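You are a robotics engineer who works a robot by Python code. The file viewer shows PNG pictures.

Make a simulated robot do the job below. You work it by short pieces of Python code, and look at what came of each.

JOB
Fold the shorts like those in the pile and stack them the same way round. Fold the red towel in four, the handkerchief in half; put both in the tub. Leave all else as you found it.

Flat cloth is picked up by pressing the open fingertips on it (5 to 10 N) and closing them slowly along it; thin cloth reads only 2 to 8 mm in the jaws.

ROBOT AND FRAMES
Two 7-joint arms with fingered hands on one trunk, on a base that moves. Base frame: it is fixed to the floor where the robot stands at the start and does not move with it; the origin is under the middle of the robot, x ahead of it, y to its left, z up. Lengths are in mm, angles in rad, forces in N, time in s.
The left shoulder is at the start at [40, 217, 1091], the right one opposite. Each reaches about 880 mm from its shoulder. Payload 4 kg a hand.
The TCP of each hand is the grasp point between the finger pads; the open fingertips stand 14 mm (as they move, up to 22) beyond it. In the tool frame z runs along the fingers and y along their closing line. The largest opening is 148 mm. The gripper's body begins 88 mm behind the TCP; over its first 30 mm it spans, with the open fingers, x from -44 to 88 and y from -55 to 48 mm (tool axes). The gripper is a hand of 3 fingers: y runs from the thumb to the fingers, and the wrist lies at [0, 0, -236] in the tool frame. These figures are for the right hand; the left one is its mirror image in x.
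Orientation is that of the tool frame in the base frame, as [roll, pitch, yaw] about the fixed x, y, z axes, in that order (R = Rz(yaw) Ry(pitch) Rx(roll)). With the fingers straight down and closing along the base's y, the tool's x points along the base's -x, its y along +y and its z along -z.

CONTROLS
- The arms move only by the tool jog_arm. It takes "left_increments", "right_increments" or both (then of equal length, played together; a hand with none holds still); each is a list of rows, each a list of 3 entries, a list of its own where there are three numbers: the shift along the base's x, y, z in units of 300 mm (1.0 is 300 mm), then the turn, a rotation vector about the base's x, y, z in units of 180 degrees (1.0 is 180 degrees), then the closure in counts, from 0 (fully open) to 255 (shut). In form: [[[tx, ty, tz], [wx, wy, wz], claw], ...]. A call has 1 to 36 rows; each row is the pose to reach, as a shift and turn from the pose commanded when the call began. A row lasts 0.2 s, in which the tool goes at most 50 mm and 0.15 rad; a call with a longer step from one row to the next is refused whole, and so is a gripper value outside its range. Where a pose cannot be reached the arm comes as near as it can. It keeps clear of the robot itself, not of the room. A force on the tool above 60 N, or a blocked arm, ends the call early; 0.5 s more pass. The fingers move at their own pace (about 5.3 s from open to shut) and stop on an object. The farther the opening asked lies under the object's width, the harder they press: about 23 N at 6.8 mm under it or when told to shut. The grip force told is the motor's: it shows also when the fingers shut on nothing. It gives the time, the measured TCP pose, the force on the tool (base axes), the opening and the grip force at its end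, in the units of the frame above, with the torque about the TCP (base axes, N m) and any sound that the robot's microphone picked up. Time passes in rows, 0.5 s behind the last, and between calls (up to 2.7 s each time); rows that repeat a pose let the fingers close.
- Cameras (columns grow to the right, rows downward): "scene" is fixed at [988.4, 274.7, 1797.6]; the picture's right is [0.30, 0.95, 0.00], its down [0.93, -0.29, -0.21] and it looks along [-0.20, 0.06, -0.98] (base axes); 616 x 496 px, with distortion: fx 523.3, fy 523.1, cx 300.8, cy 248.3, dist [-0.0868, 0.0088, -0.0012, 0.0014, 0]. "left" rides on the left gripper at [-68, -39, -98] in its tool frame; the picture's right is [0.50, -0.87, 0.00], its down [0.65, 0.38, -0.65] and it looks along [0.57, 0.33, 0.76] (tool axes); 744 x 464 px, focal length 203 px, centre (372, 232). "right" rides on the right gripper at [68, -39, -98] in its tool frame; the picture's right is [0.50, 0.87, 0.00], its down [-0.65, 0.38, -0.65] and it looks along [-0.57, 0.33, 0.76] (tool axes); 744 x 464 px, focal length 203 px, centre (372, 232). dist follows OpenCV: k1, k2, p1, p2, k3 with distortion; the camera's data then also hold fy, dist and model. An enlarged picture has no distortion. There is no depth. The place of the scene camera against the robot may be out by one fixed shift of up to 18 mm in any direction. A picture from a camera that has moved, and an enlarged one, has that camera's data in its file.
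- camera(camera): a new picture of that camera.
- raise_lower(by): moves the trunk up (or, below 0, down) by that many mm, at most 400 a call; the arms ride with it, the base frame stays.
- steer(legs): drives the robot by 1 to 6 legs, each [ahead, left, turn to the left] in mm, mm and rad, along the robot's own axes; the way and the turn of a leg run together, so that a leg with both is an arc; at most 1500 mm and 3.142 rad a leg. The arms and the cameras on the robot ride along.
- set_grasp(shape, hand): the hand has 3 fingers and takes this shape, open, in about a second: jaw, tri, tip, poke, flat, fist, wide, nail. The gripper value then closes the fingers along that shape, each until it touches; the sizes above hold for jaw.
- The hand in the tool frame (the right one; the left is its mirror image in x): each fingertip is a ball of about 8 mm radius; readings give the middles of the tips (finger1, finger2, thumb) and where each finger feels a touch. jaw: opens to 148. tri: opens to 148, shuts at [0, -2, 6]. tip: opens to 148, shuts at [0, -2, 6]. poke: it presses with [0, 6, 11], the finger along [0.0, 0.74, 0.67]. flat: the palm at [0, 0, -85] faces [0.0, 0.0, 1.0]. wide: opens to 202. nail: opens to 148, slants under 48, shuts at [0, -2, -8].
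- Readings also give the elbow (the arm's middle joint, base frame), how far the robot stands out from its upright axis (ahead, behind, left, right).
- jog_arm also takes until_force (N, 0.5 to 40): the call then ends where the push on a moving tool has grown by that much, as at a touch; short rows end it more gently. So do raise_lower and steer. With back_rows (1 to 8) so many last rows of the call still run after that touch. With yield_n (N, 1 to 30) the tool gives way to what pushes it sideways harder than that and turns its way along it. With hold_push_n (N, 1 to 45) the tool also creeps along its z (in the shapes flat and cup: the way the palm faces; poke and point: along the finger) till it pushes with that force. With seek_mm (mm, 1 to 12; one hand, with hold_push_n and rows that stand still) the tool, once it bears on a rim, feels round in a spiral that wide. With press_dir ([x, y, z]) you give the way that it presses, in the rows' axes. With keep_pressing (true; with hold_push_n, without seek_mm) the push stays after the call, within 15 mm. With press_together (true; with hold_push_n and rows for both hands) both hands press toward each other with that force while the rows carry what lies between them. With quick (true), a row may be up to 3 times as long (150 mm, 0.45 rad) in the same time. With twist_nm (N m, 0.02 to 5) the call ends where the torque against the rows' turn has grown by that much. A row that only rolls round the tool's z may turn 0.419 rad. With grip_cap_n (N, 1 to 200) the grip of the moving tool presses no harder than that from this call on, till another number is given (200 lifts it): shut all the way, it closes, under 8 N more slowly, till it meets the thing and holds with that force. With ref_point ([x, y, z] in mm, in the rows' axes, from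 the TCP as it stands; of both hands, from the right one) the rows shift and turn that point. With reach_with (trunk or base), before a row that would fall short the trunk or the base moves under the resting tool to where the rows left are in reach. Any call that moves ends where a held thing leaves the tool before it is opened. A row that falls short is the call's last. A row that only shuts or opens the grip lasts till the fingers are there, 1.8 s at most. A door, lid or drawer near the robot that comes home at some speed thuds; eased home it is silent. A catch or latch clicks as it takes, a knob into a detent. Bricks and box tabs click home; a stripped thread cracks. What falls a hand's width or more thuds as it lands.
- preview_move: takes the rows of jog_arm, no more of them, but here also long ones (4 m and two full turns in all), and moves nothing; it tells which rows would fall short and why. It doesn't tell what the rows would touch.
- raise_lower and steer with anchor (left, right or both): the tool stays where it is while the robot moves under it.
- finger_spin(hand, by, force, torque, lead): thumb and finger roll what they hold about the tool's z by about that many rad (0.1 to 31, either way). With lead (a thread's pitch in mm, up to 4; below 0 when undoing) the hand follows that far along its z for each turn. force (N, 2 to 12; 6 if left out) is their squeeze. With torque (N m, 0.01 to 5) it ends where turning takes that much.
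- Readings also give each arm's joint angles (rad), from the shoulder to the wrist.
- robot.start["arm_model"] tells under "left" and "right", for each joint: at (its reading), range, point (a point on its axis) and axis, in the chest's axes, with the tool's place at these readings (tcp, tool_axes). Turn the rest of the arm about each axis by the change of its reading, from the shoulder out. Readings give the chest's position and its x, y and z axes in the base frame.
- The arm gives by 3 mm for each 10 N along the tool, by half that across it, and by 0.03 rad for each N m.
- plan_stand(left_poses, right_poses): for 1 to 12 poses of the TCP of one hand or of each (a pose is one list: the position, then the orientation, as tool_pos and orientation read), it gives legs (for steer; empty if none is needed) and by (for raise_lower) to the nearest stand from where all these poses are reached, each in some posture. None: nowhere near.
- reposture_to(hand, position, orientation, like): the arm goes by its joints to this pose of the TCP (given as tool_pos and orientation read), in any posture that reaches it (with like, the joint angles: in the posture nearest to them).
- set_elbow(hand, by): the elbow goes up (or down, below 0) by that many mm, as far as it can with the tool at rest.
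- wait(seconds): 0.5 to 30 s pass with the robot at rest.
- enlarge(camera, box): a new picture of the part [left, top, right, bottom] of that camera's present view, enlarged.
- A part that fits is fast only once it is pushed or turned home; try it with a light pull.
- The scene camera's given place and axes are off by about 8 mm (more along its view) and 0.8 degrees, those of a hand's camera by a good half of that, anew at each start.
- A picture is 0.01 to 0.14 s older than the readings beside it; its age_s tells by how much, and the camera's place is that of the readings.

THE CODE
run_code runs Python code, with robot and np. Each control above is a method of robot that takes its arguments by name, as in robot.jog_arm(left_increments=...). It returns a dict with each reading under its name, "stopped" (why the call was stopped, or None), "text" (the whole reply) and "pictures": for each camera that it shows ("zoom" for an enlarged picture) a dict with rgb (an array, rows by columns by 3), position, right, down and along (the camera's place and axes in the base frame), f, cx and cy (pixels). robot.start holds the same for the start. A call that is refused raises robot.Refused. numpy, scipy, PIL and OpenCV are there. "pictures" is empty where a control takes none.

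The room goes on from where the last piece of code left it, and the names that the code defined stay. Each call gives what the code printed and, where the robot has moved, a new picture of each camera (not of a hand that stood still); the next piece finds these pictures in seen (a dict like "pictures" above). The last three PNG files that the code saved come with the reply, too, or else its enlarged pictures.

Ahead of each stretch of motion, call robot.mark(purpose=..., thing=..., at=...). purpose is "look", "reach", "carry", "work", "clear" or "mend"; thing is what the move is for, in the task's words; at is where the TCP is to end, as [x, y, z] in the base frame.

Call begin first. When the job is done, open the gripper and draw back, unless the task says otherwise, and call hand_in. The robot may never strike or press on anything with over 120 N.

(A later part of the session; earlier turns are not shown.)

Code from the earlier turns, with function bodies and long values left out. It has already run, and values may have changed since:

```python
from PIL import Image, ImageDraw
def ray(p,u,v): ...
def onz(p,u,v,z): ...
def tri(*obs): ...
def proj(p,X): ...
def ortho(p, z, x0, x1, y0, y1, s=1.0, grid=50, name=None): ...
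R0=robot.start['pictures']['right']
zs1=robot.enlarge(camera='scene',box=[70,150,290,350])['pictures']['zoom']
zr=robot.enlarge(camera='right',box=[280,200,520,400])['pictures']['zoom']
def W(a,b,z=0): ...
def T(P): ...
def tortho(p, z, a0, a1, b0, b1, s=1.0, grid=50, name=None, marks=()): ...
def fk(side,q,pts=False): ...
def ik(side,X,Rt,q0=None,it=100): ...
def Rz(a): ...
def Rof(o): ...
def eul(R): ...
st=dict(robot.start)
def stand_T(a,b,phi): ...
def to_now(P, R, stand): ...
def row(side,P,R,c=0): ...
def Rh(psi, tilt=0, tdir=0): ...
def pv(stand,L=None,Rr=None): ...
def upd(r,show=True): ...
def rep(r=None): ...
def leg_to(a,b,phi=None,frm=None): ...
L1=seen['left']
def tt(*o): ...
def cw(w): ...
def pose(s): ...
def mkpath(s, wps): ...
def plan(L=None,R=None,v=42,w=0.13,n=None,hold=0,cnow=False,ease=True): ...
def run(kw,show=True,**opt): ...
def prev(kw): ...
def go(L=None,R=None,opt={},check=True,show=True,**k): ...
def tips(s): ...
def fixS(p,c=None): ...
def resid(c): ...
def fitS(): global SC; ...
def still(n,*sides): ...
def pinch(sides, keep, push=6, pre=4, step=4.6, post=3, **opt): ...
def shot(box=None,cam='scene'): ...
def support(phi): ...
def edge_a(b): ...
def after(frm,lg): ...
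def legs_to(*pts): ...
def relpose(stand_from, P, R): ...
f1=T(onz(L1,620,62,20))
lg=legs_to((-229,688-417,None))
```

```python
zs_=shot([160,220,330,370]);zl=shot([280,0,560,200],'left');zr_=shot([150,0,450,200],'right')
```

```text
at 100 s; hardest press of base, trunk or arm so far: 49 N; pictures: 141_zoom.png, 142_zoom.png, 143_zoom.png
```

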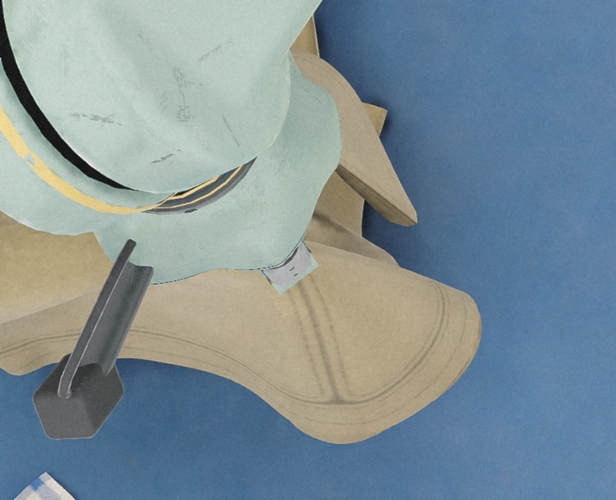

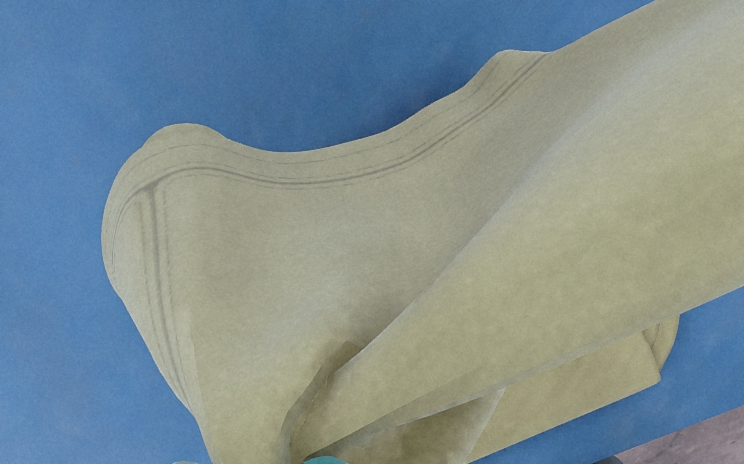

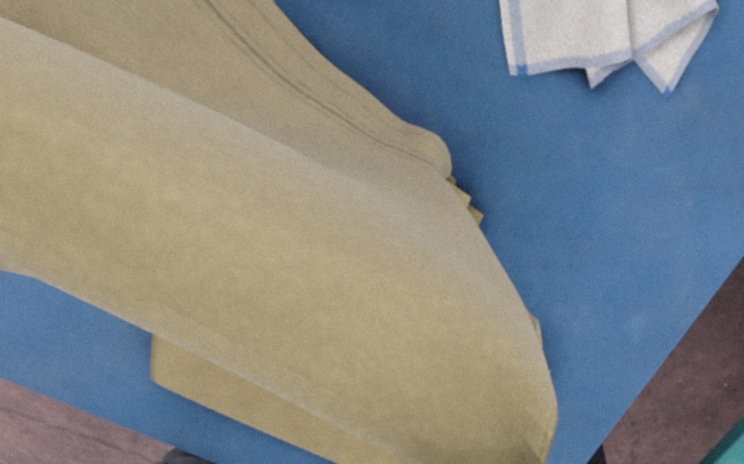

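```python
print('seam/band',tt((zs_,339,403),(zl,152,186)))
print('seam bottom',tt((zs_,345,442),(zl,175,125)))
print('outer corner',tt((zs_,15,372),(zl,502,52)),tt((zl,502,52),(zr_,437,133)))
print('bulge at z=870',T(onz(zs_,480,325,870)),T(onz(zs_,440,295,900)))
print('leg corner at z=930',T(onz(zs_,417,222,930)))
```

```text
seam/band (array([430.4, 395.9, 953.4]), array([0.9, 0.9]))
seam bottom (array([448.4, 387. , 844.9]), array([0.6, 0.6]))
outer corner (array([388.3, 227.8, 897. ]), array([0.8, 0.8])) (array([389.5, 228. , 897.2]), array([2., 2.]))
bulge at z=870 [398.076 468.5   870.   ] [381.965 450.098 900.   ]
leg corner at z=930 [346.625 444.228 930.   ]
at 100 s; hardest press of base, trunk or arm so far: 49 N; pictures: none, as the robot has not moved
```

```python
a=shot([20,250,200,360]);b=shot([300,100,460,230],'right');c=shot([330,130,570,270],'left')
```

```text
at 103 s; hardest press of base, trunk or arm so far: 49 N; pictures: 144_zoom.png, 145_zoom.png, 146_zoom.png
```

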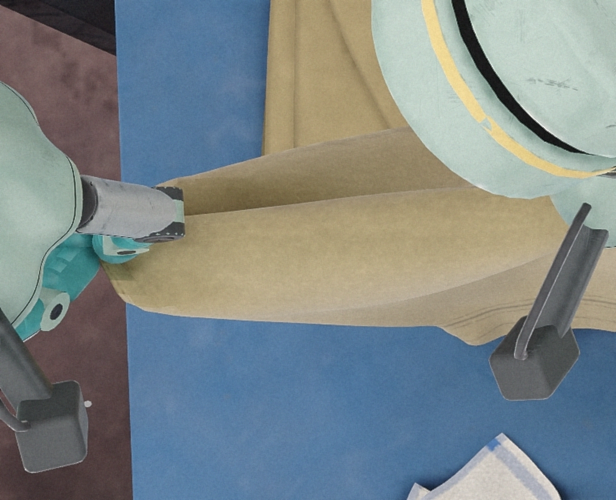

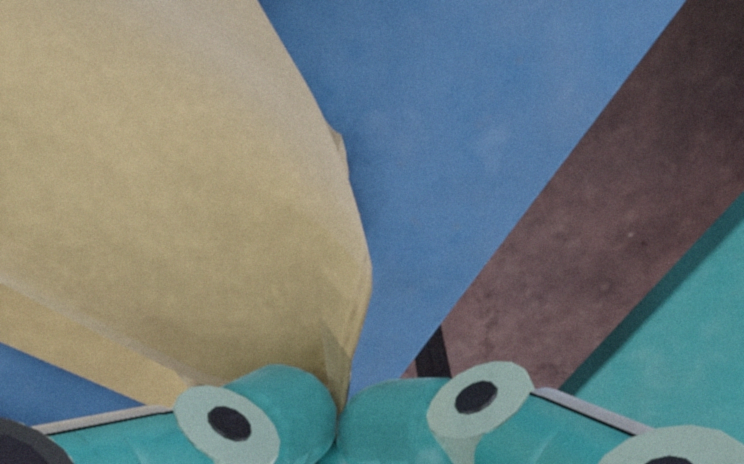

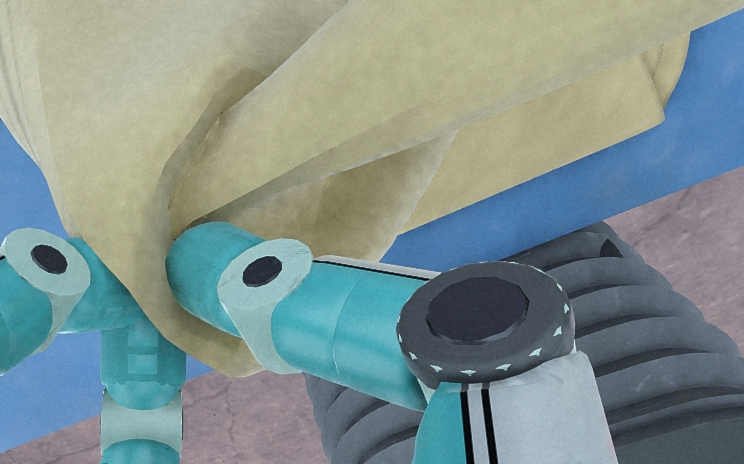

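```python
L=[(W(366,383,1080),None,None),(W(352,382,1035),None,None),(W(285,381,975),None,None)]
R=[(W(364,134,1080),None,None),(W(349,131,1035),None,None),(W(281,130,975),None,None)]
r=go(L=L,R=R,v=16)
zs_=shot([60,180,330,400])
```

```text
preview 14 rows: every row is in reach
t 106.0 stopped None | base a,b,phi [-230.7  278.     0.7] chest z 1091.4
  left T [284.  378.4 974.7] F [-0.3, -2.0, -1.3] w 15.6 g 23.0 q [ 1.9   0.44 -1.68  1.59 -1.91  1.94 -1.06]
  right T [280.2 128.6 974.1] F [0.5, 2.4, 0.5] w 16.9 g 23.2 q [ 1.99  0.53 -1.82  1.66 -1.8   1.83 -1.07]
  > left joints allow a turn about the tool's z of: [1.92, -4.538]
  > right joints allow a turn about the tool's z of: [4.538, -1.92]
  > hardest press of base, trunk or arm so far: 49 N
  > stops so far: 2
at 106 s; hardest press of base, trunk or arm so far: 49 N; pictures: scene, right, left, 149_zoom.png
```

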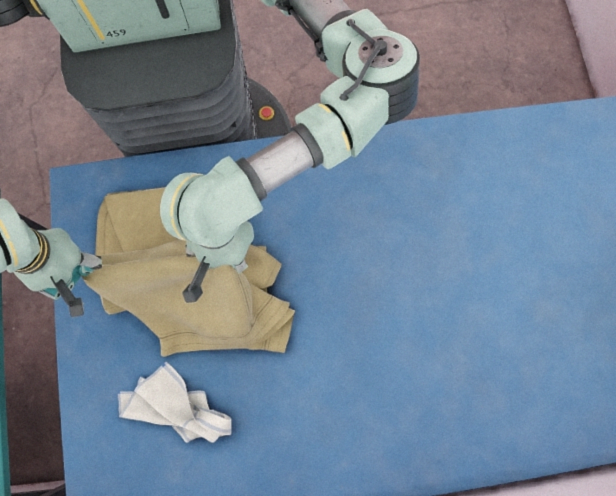

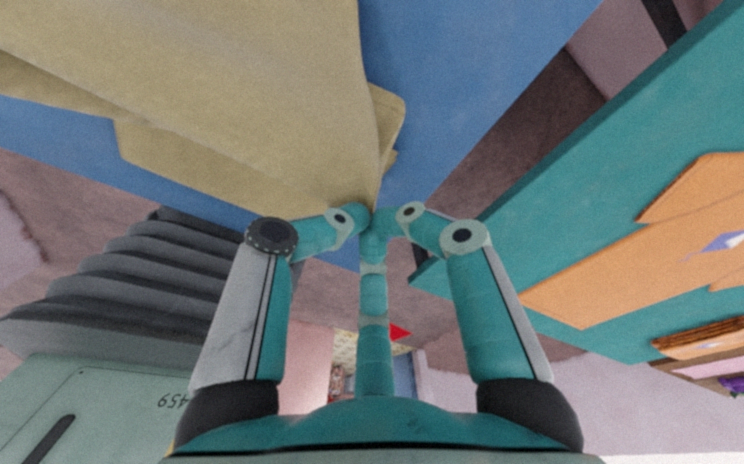

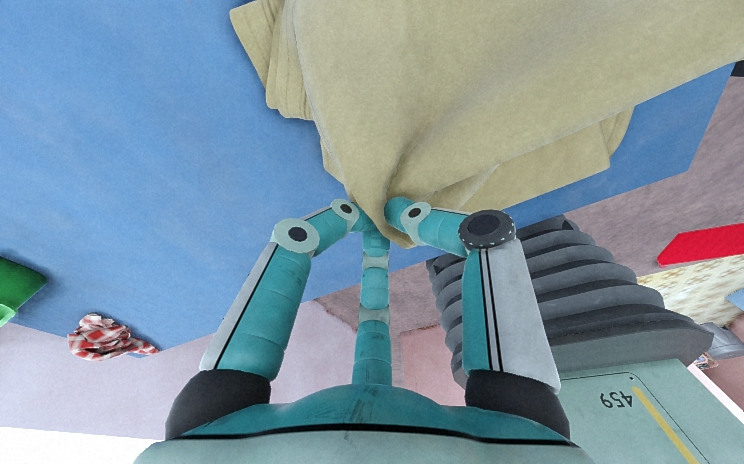

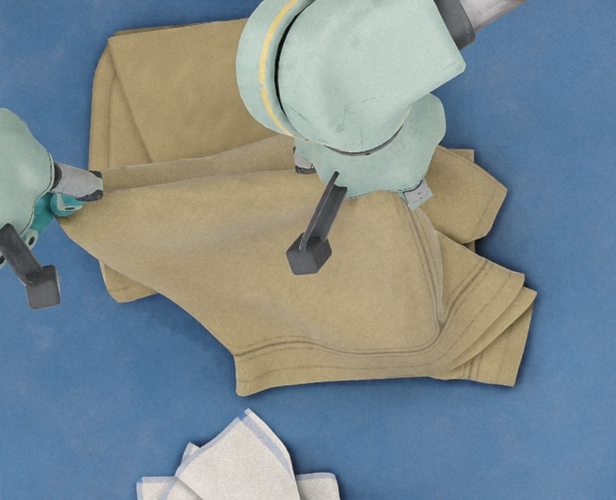

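```python
zs_=shot([130,270,320,400]);zl=shot([200,0,400,140],'left')
tortho(zs_,787,280,520,150,520,s=2.6,grid=20,name='o1.png')
tortho(zl,787,280,520,300,560,s=2.6,grid=20,name='o2.png')
```

```text
at 106 s; hardest press of base, trunk or arm so far: 49 N; pictures: o1.png, o2.png
```

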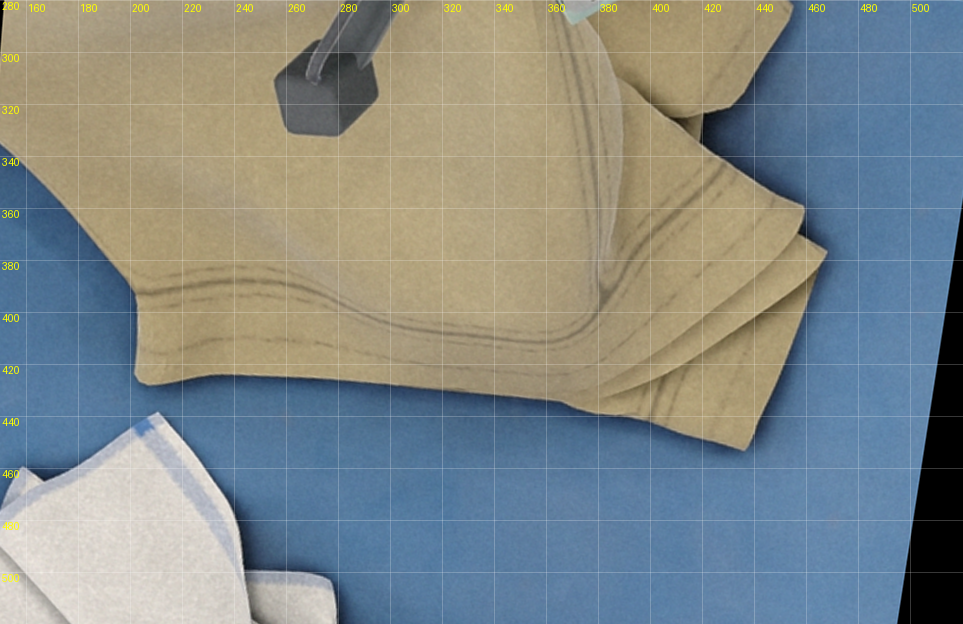

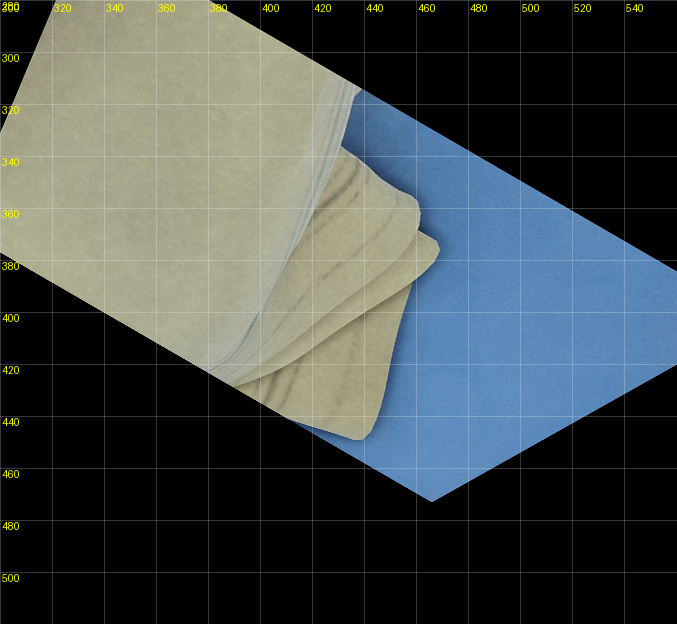

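```python
robot.mark(purpose='mend',thing='shorts',at=list(W(150,880,870)))
L=[(W(300,380,1060),None,None),(W(270,380,1150),None,None)]
R=[(W(297,131,1060),None,None),(W(267,133,1150),None,None)]
r=go(L=L,R=R,v=28)
lg=legs_to((-228,780,None))
r=upd(robot.steer(legs=lg))
```

```text
preview 9 rows: every row is in reach
t 108.8 stopped None | base a,b,phi [-230.7  278.     0.7] chest z 1091.3
  left T [ 270.6  380.3 1149.8] F [0.3, -1.7, -2.9] w 15.6 g 23.4 q [ 2.24  0.34 -1.74  1.28 -1.81  2.27 -1.44]
  right T [ 268.   132.2 1150.5] F [0.8, 1.3, -0.3] w 16.9 g 23.0 q [ 2.32  0.41 -1.88  1.34 -1.68  2.18 -1.45]
  > left joints allow a turn about the tool's z of: [1.571, -4.712]
  > right joints allow a turn about the tool's z of: [4.712, -1.396]
  > hardest press of base, trunk or arm so far: 49 N
  > stops so far: 2
leg [  9.08 501.95   0.  ] clearance [42. 42. 42. 43. 43. 43. 44. 44. 44. 45.]
t 112.1 stopped None | base a,b,phi [-227.8  790.     0.4] chest z 1091.3
  left T [ 275.8  891.6 1149.9] F [-0.3, -2.1, -2.2] w 15.6 g 23.2 q [ 2.24  0.34 -1.74  1.28 -1.81  2.27 -1.44]
  right T [ 273.2  643.9 1150. ] F [0.0, 1.2, 0.1] w 16.9 g 23.4 q [ 2.32  0.41 -1.88  1.34 -1.68  2.18 -1.44]
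  > hardest press of base, trunk or arm so far: 49 N
  > stops so far: 2
at 112 s; hardest press of base, trunk or arm so far: 49 N; pictures: scene, right, left
```

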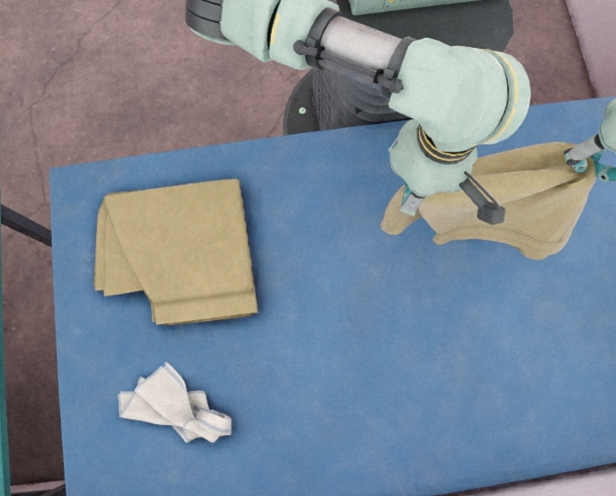

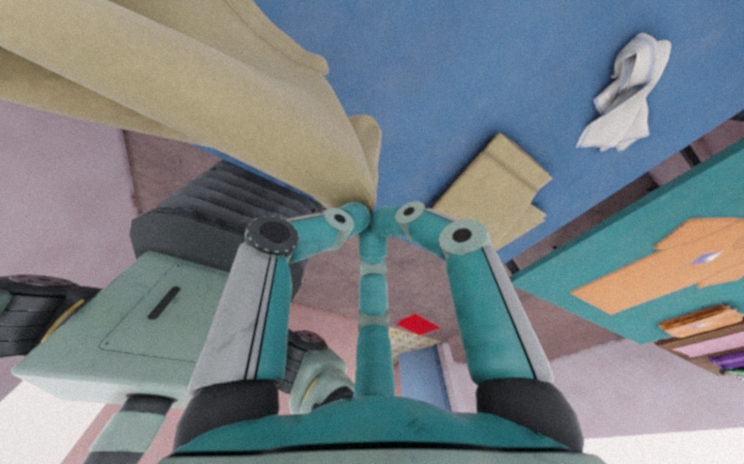

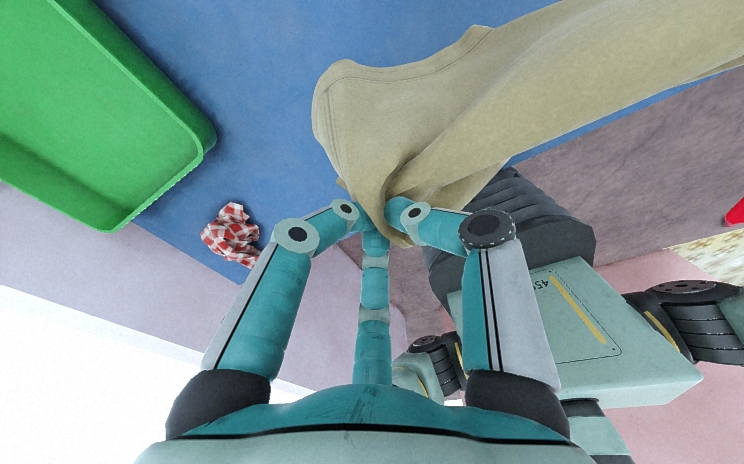

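```python
L=[(W(285,892,1075),None,None),(W(272,892,1025),None,None),(W(205,892,962),None,None),(W(135,892,870),None,None)]
R=[(W(283,645,1075),None,None),(W(270,645,1025),None,None),(W(203,645,962),None,None),(W(133,645,870),None,None)]
r=go(L=L,R=R,v=20)
zs_=shot([340,130,616,353])
tortho(zs_,787,30,500,550,1050,s=1.8,grid=50,name='o1.png')
```

```text
preview 19 rows: every row is in reach
t 120.1 stopped None | base a,b,phi [-227.8  790.2    0.4] chest z 1091.3
  left T [134.6 894.  869.7] F [-0.6, -1.6, -0.5] w 15.6 g 23.3 q [ 1.67  0.56 -1.63  2.27 -2.09  1.83 -0.44]
  right T [133.3 646.9 870.2] F [-0.1, 1.3, 0.4] w 16.9 g 22.7 q [ 1.81  0.66 -1.8   2.32 -1.99  1.66 -0.42]
  > left joints allow a turn about the tool's z of: [2.618, -4.014]
  > right joints allow a turn about the tool's z of: [4.189, -2.618]
  > hardest press of base, trunk or arm so far: 49 N
  > stops so far: 2
at 120 s; hardest press of base, trunk or arm so far: 49 N; pictures: scene, right, left, o1.png
```

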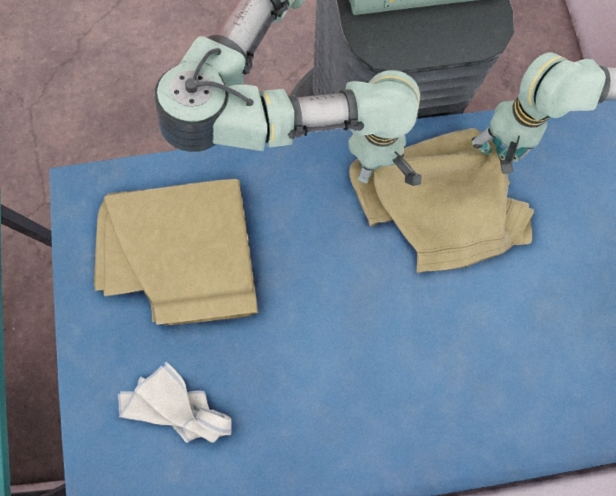

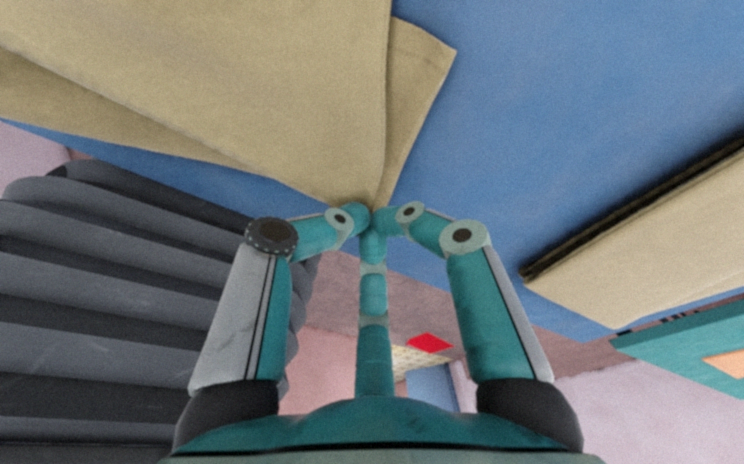

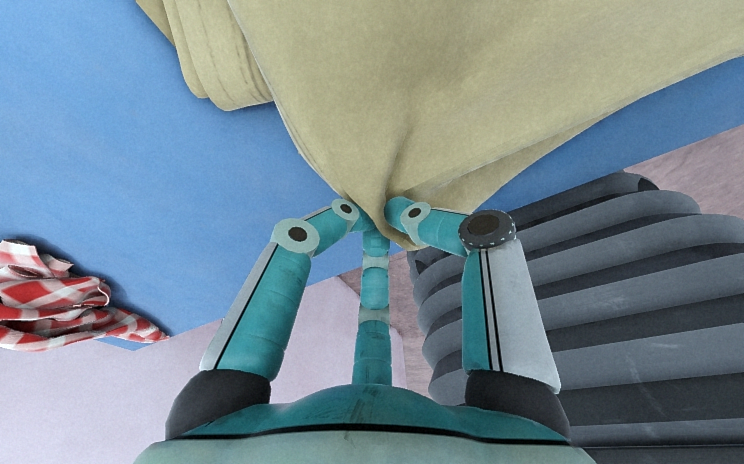

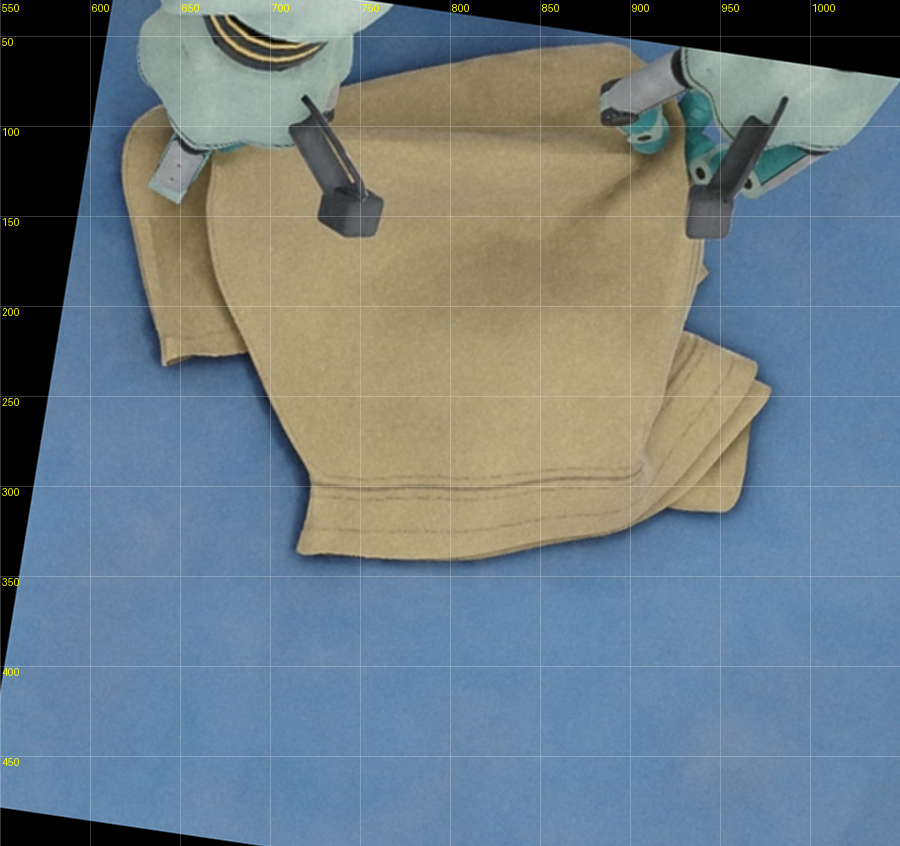

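```python
r=go(L=[(W(118,888,830),None,None)],R=[(W(117,643,830),None,None)],v=14)
robot.mark(purpose='clear',thing='shorts',at=list(W(120,890,890)))
r=run(plan(L=[(W(118,895,834),None,cw(55))],R=[(W(117,637,834),None,cw(65))],n=7,cnow=True,ease=False),show=False)
robot.mark(purpose='reach',thing='shorts',at=list(W(310,955,800)))
r=go(L=[(W(135,915,890),Rh(-8),None),(W(290,955,870),Rh(-45),None)],R=[(W(135,635,890),None,None),(W(305,722,870),None,None)],v=35)
zs_=shot([380,180,560,325])
tortho(zs_,787,150,400,650,1030,s=2.4,grid=20,name='o1.png')
a=tortho(seen['right'],787,230,400,650,820,s=3,grid=20);b=tortho(seen['left'],787,200,370,870,1040,s=3,grid=20)
Image.fromarray(np.hstack([a,b])).save('o2.png')
```

```text
preview 5 rows: every row is in reach
t 124.7 stopped None | base a,b,phi [-227.8  790.2    0.4] chest z 1091.3
  left T [117.8 887.4 830.5] F [-0.2, -0.6, -0.1] w 15.6 g 23.3 q [ 1.59  0.53 -1.68  2.32 -2.2   1.79 -0.35]
  right T [117.1 642.5 830.9] F [0.0, 0.8, 0.6] w 16.9 g 22.9 q [ 1.72  0.66 -1.85  2.38 -2.11  1.62 -0.34]
  > left joints allow a turn about the tool's z of: [2.967, -3.84]
  > right joints allow a turn about the tool's z of: [4.014, -2.793]
  > hardest press of base, trunk or arm so far: 49 N
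  > stops so far: 2
preview 10 rows: every row is in reach
t 129.3 stopped None | base a,b,phi [-227.8  790.2    0.4] chest z 1091.3
  left T [290.5 955.2 870.2] F [-0.4, 0.2, -0.4] w 56.4 g 0.1 q [ 1.78  0.59 -1.83  1.7  -1.94  1.68 -1.79]
  right T [305.8 722.9 870.1] F [0.1, 0.3, 0.3] w 65.5 g 0.0 q [ 1.77  0.33 -1.83  1.54 -1.88  1.66 -0.9 ]
  > left joints allow a turn about the tool's z of: [1.222, -5.236]
  > right joints allow a turn about the tool's z of: [4.363, -2.094]
  > hardest press of base, trunk or arm so far: 49 N
  > stops so far: 2
at 129 s; hardest press of base, trunk or arm so far: 49 N; pictures: scene, right, left, o1.png, o2.png
```

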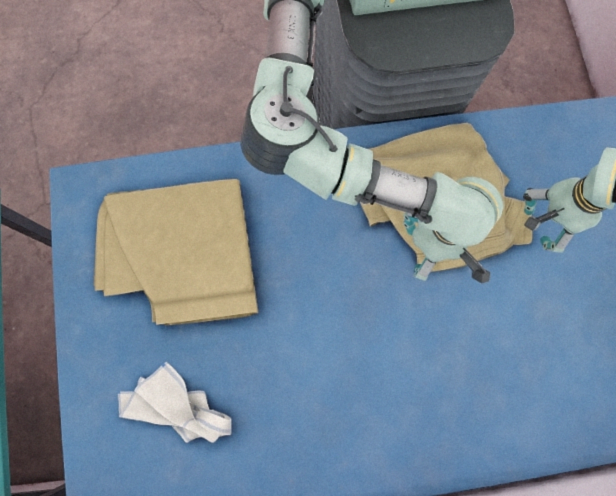

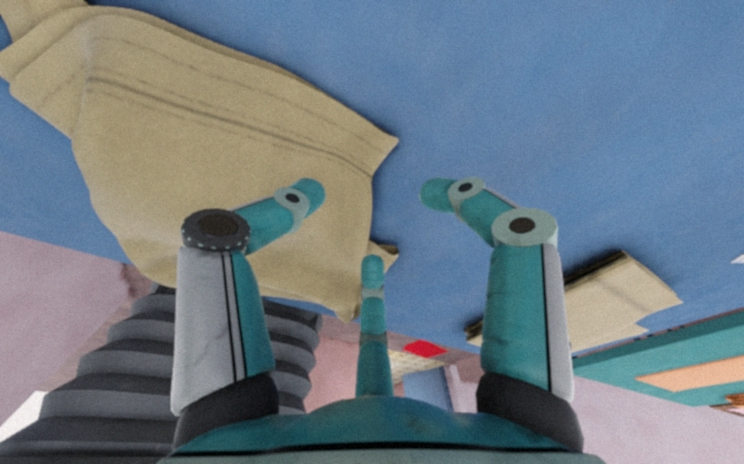

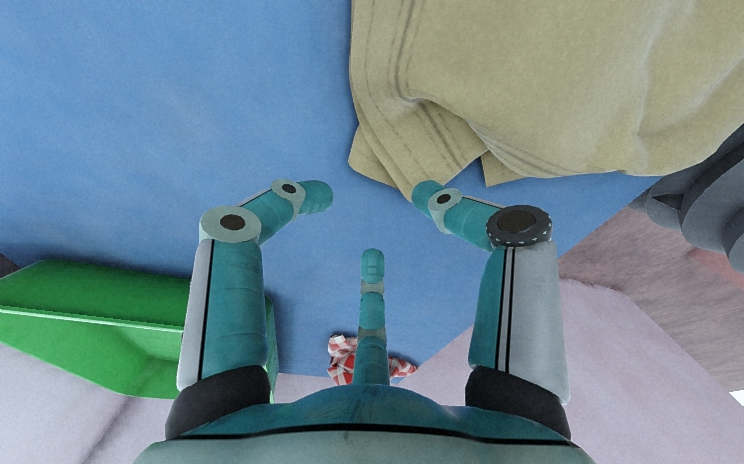

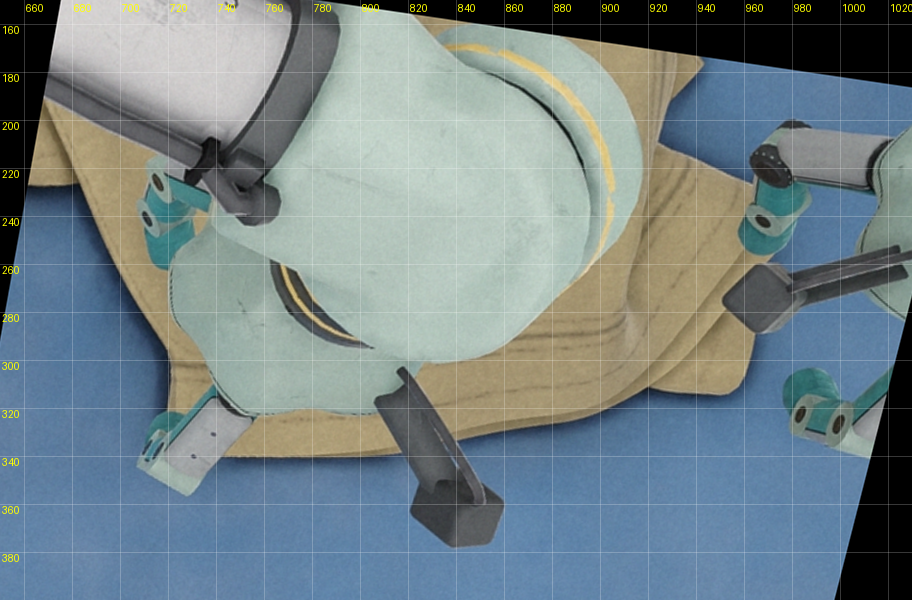

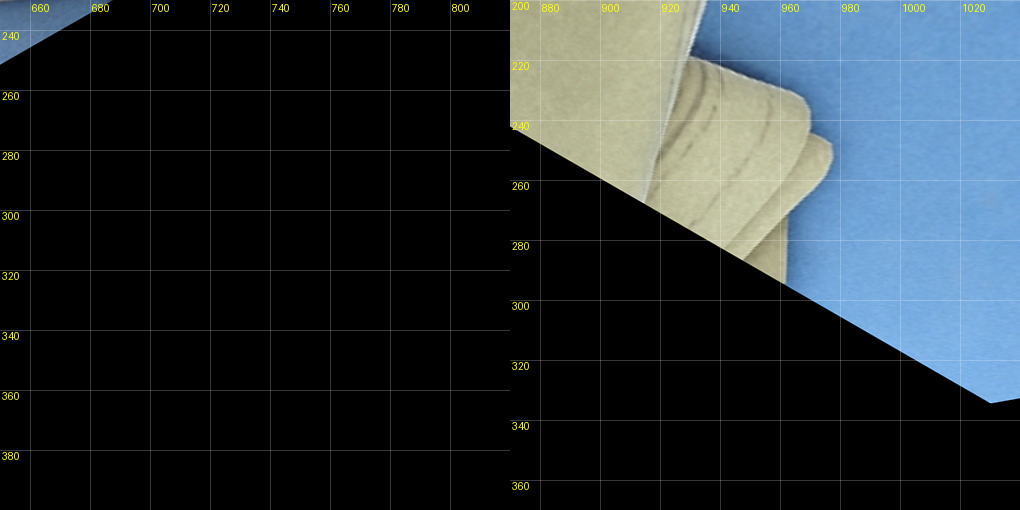

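```python
zl=shot([310,90,470,200],'left')
a=tortho(seen['right'],788,230,400,650,820,s=3,grid=20);b=tortho(zl,788,200,370,870,1040,s=3,grid=20)
Image.fromarray(np.hstack([a,b])).save('o2.png');Image.fromarray(zl['rgb']).save('o1.png')
print(tt((seen['right'],398,139),(zs_,*proj(zs_,W(337,714,787))[0])))
```

```text
(array([336.8, 715.6, 780.6]), array([0.6, 0.6]))
at 129 s; hardest press of base, trunk or arm so far: 49 N; pictures: o2.png, o1.png
```

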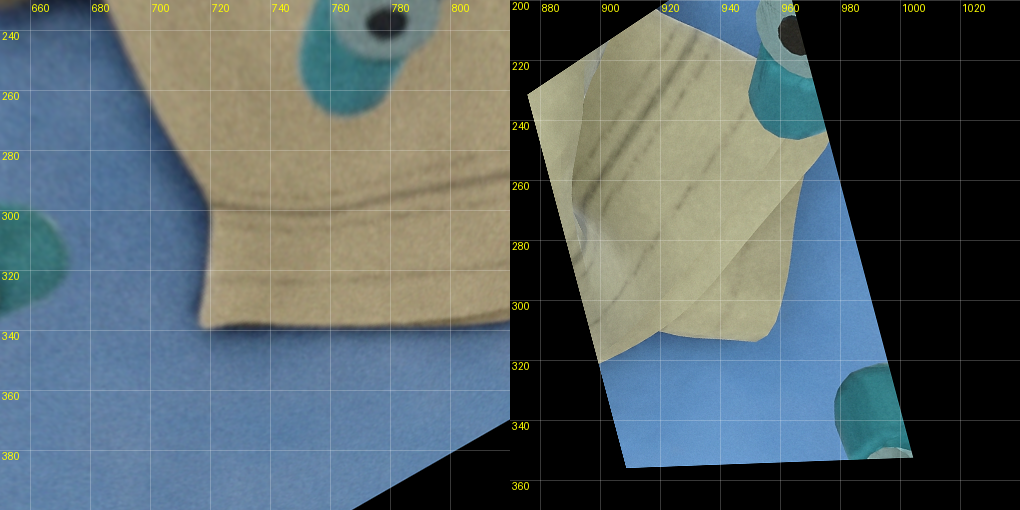

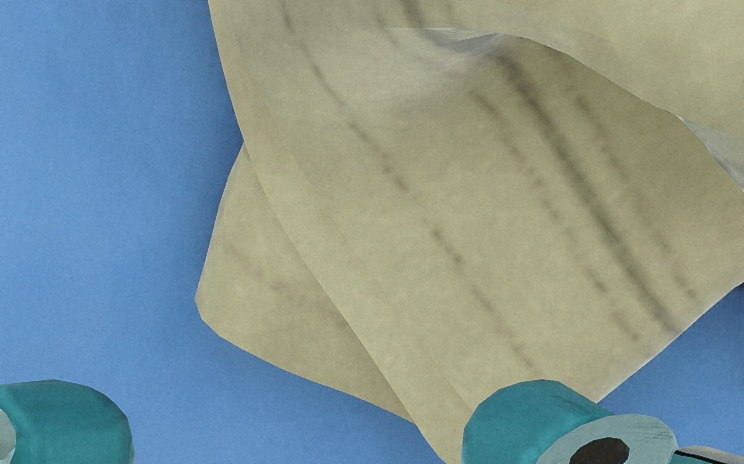

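```python
r=go(L=[(W(308,950,830),Rh(-72),cw(45)),(W(310,949,806),Rh(-77),cw(45))],R=[(W(313,730,830),None,None),(W(314,731,806),None,None)],v=20,show=False)
robot.mark(purpose='work',thing='shorts',at=list(W(290,950,795)))
r=pinch(['left','right'],{'left':1,'right':0.8},push=7,pre=7)
robot.mark(purpose='carry',thing='shorts',at=list(W(560,980,800)))
PL=T(st['left_tool_pos']);PR=T(st['right_tool_pos'])
r=go(L=[(W(PL[0],PL[1]+5,875),Rh(-60),None)],R=[(W(PR[0],PR[1]-15,875),None,None)],v=16,check=False)
```

```text
preview 7 rows: every row is in reach
t 136.6 stopped None | base a,b,phi [-227.8  790.2    0.6] chest z 1091.3
  left T [289.1 943.6 793.9] F [3.1, 0.2, 8.4] w 20.3 g 23.2 q [ 1.66  0.54 -1.9   1.69 -1.97  1.51 -2.24]
  right T [314.2 756.9 796.3] F [-0.2, -0.6, 5.1] w 8.1 g 22.8 q [ 1.63  0.22 -1.86  1.42 -1.93  1.56 -0.84]
  > left_mean force: [2.73, 0.47, 7.17]
  > right_mean force: [-0.54, -1.28, 7.03]
  > left joints allow a turn about the tool's z of: [0.698, -5.76]
  > right joints allow a turn about the tool's z of: [4.363, -2.094]
  > hardest press of base, trunk or arm so far: 49 N
  > stops so far: 2
t 138.5 stopped None | base a,b,phi [-227.8  790.2    0.4] chest z 1091.3
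  left T [288.1 948.7 871.5] F [-0.4, -0.9, -1.4] w 18.5 g 23.5 q [ 1.8   0.56 -1.86  1.7  -1.9   1.66 -2.04]
  right T [313.8 741.8 873. ] F [-0.4, 0.2, 0.1] w 8.1 g 23.1 q [ 1.77  0.27 -1.83  1.47 -1.86  1.66 -0.91]
  > left joints allow a turn about the tool's z of: [0.873, -5.585]
  > right joints allow a turn about the tool's z of: [4.363, -2.094]
  > hardest press of base, trunk or arm so far: 49 N
  > stops so far: 2
at 139 s; hardest press of base, trunk or arm so far: 49 N; pictures: scene, right, left
```

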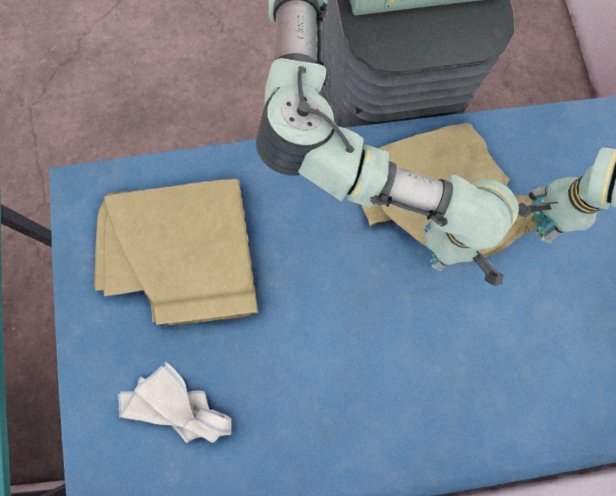

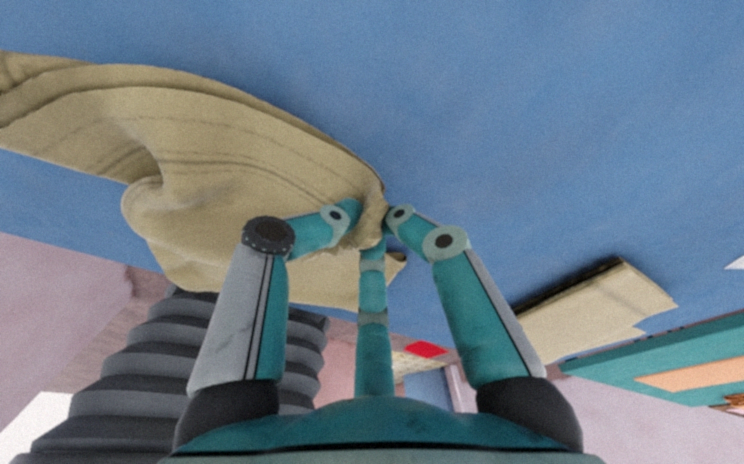

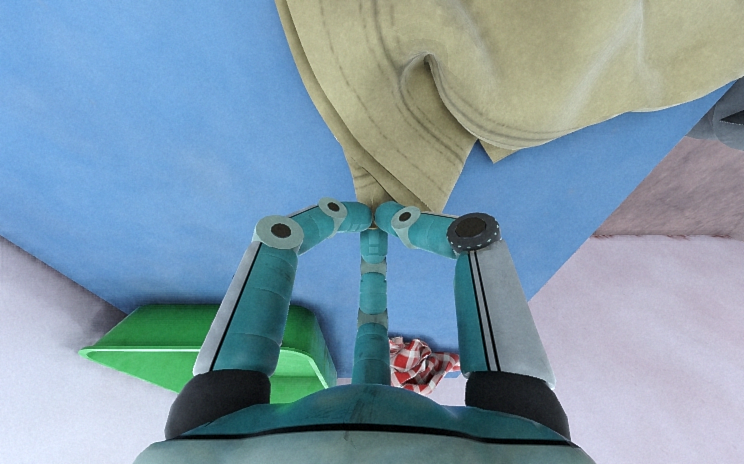

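```python
r=go(L=[(W(275,962,950),Rh(-35),None),(W(255,972,1050),Rh(-5),None)],R=[(W(290,700,950),None,None),(W(258,655,1050),None,None)],v=20)
```

```text
preview 12 rows: every row is in reach
t 141.4 stopped None | base a,b,phi [-227.8  790.2    0.4] chest z 1091.3
  left T [ 255.3  971.6 1050. ] F [-0.2, -0.9, -1.5] w 16.9 g 23.3 q [ 2.12  0.62 -1.76  1.68 -1.8   2.04 -1.31]
  right T [ 258.2  654.4 1050.2] F [0.1, 0.1, -0.1] w 8.1 g 23.1 q [ 2.14  0.51 -1.8   1.65 -1.71  1.95 -1.11]
  > left joints allow a turn about the tool's z of: [1.571, -4.712]
  > right joints allow a turn about the tool's z of: [4.538, -1.745]
  > hardest press of base, trunk or arm so far: 49 N
  > stops so far: 2
at 142 s; hardest press of base, trunk or arm so far: 49 N; pictures: scene, right, left
```

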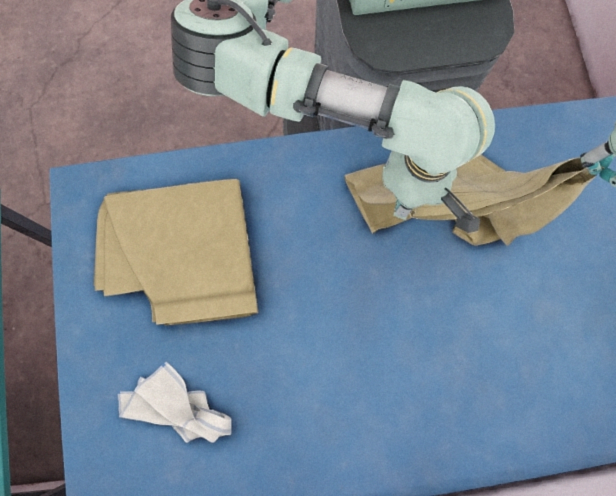

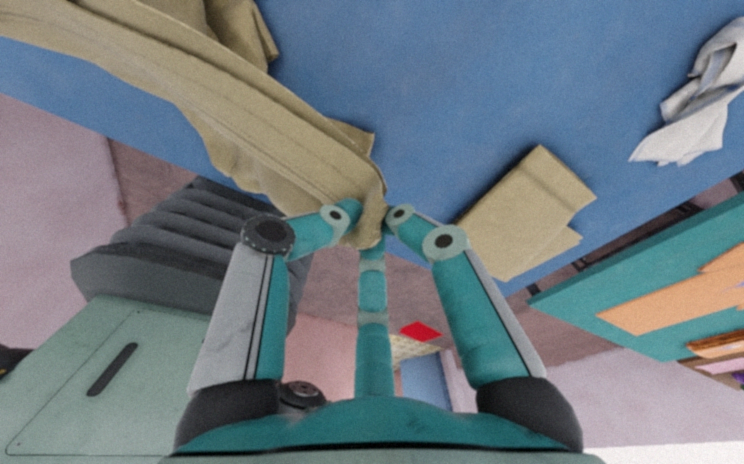

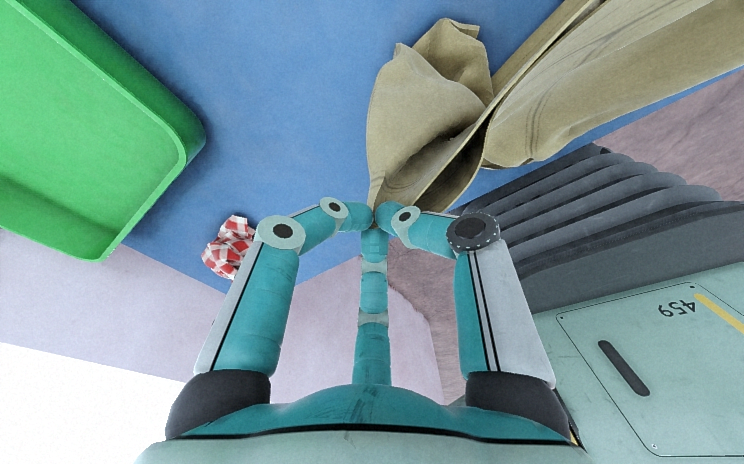

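```python
kw=plan(L=[(W(215,982,1200),Rh(0,5,0),None),(W(170,985,1325),Rh(0,20,0),None)],R=[(W(215,640,1200),Rh(180,5,0),None),(W(170,633,1325),Rh(180,20,0),None)],v=24)
if prev(kw): r=run(kw)
```

```text
preview 14 rows: every row is in reach
t 145.4 stopped None | base a,b,phi [-227.8  790.2    0.4] chest z 1091.3
  left T [ 169.7  984.  1325.3] F [-1.4, -6.2, -2.0] w 16.4 g 22.5 q [ 2.74  0.55 -1.81  1.41 -1.82  2.39 -1.6 ]
  right T [ 169.2  634.8 1324.7] F [0.9, 5.5, -1.5] w 8.1 g 23.6 q [ 2.75  0.46 -1.82  1.41 -1.72  2.32 -1.48]
  > left joints allow a turn about the tool's z of: [1.396, -4.712]
  > right joints allow a turn about the tool's z of: [4.712, -1.396]
  > hardest press of base, trunk or arm so far: 49 N
  > stops so far: 2
at 145 s; hardest press of base, trunk or arm so far: 49 N; pictures: scene, right, left
```

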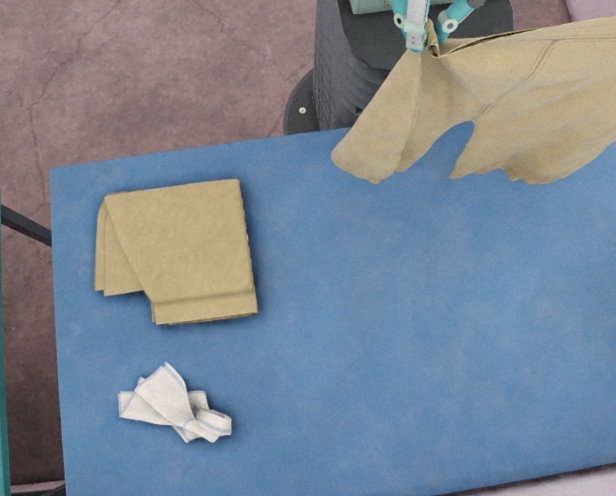

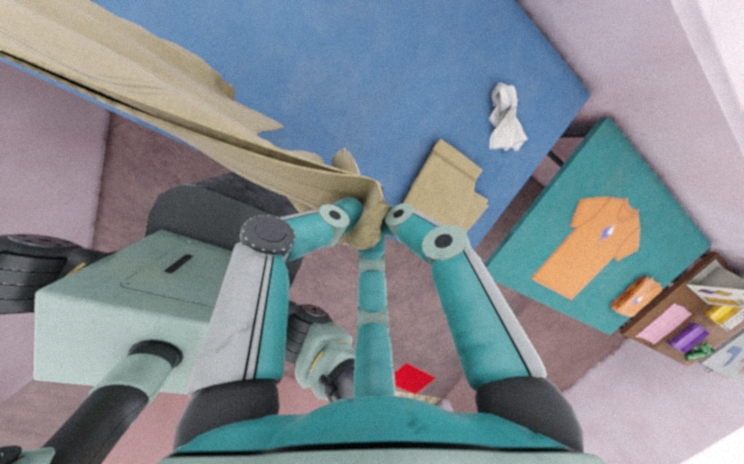

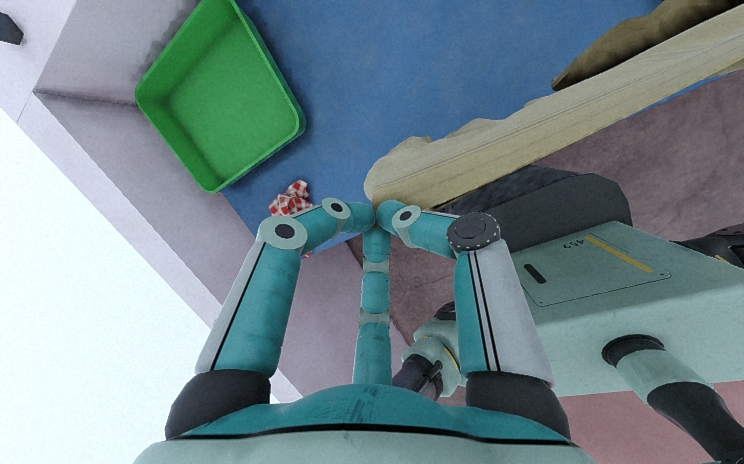

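```python
def two(pts,bl,br,pl=0,pr=180,td=0):
    return dict(L=[(W(a,bl,z),Rh(pl,t,td),None) for a,z,t in pts],R=[(W(a,br,z),Rh(pr,t,td),None) for a,z,t in pts])
kw1=plan(**two([(35,1305,5)],975,632),v=25)
ok=prev(kw1)
if ok:
    r=run(kw1)
    kw=plan(**two([(75,1262,5),(160,1205,10),(300,1062,20),(420,940,30)],975,632),v=22)
    if prev(kw): r=run(kw)
```

```text
preview 7 rows: every row is in reach
t 150.4 stopped None | base a,b,phi [-227.8  790.2    0.4] chest z 1091.0
  left T [  35.4  976.1 1304.7] F [-0.3, -2.8, -0.9] w 16.4 g 22.6 q [ 2.86  0.61 -1.77  1.62 -1.66  2.66 -1.54]
  right T [  36.1  630.6 1305.3] F [0.0, 2.6, -0.8] w 8.1 g 22.9 q [ 2.86  0.54 -1.77  1.61 -1.53  2.55 -1.41]
  > left joints allow a turn about the tool's z of: [1.396, -4.538]
  > right joints allow a turn about the tool's z of: [4.363, -1.571]
  > hardest press of base, trunk or arm so far: 49 N
  > stops so far: 2
preview 26 rows: every row is in reach
t 156.3 stopped None | base a,b,phi [-227.8  790.2    0.4] chest z 1091.0
  left T [419.8 974.9 939.8] F [-1.7, -2.3, -0.9] w 16.4 g 23.1 q [ 1.81  0.61 -1.76  1.64 -2.26  1.46 -0.91]
  right T [419.3 632.  939.2] F [-0.5, 1.2, 0.0] w 8.1 g 23.4 q [ 1.87  0.55 -1.87  1.64 -2.2   1.4  -0.78]
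  > left joints allow a turn about the tool's z of: [2.269, -4.363]
  > right joints allow a turn about the tool's z of: [4.189, -2.443]
  > hardest press of base, trunk or arm so far: 49 N
  > stops so far: 2
at 156 s; hardest press of base, trunk or arm so far: 49 N; pictures: scene, right, left
```

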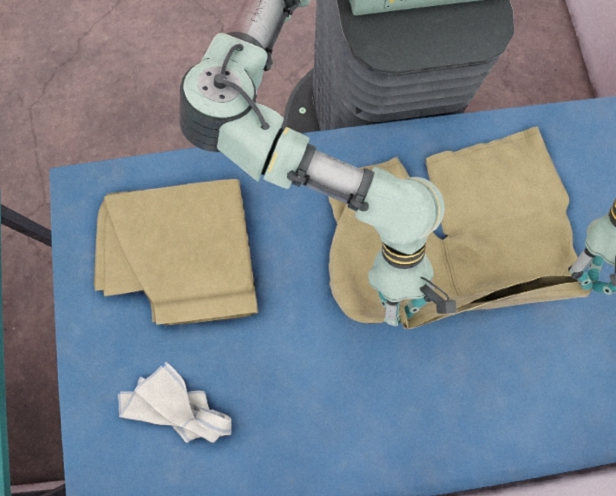

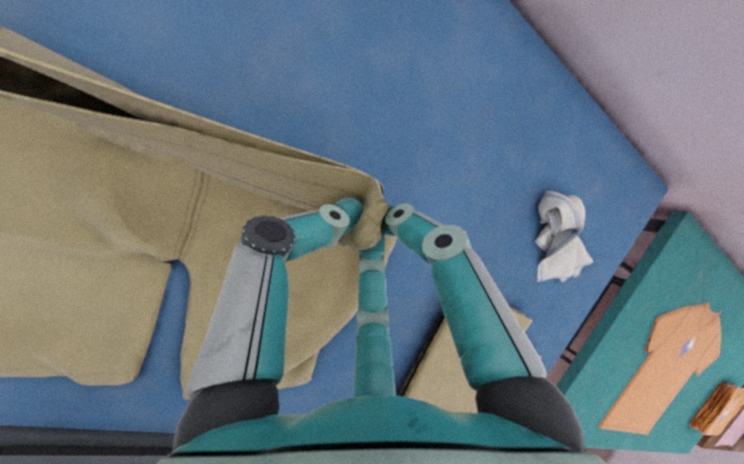

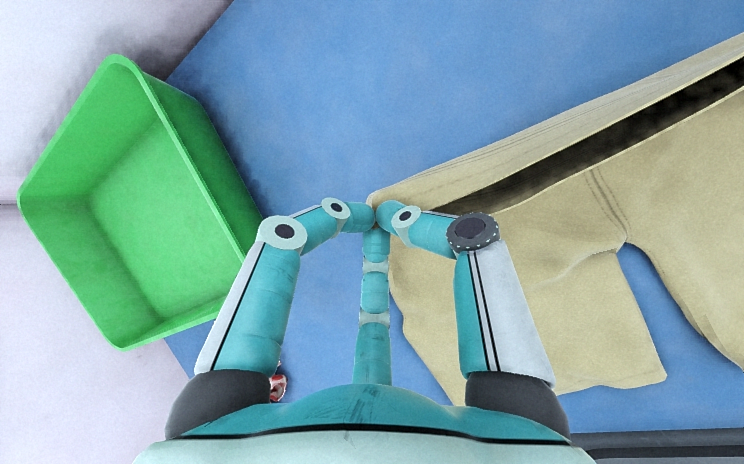

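```python
zs_=shot([300,100,616,355])
tortho(zs_,787,0,520,450,1150,s=1.5,grid=50,name='o1.png')
zr_=shot([150,220,420,420],'right');Image.fromarray(zr_['rgb']).save('o2.png')
zl=shot([380,140,744,420],'left');Image.fromarray(zl['rgb']).save('o3.png')
```

```text
at 156 s; hardest press of base, trunk or arm so far: 49 N; pictures: o1.png, o2.png, o3.png
```

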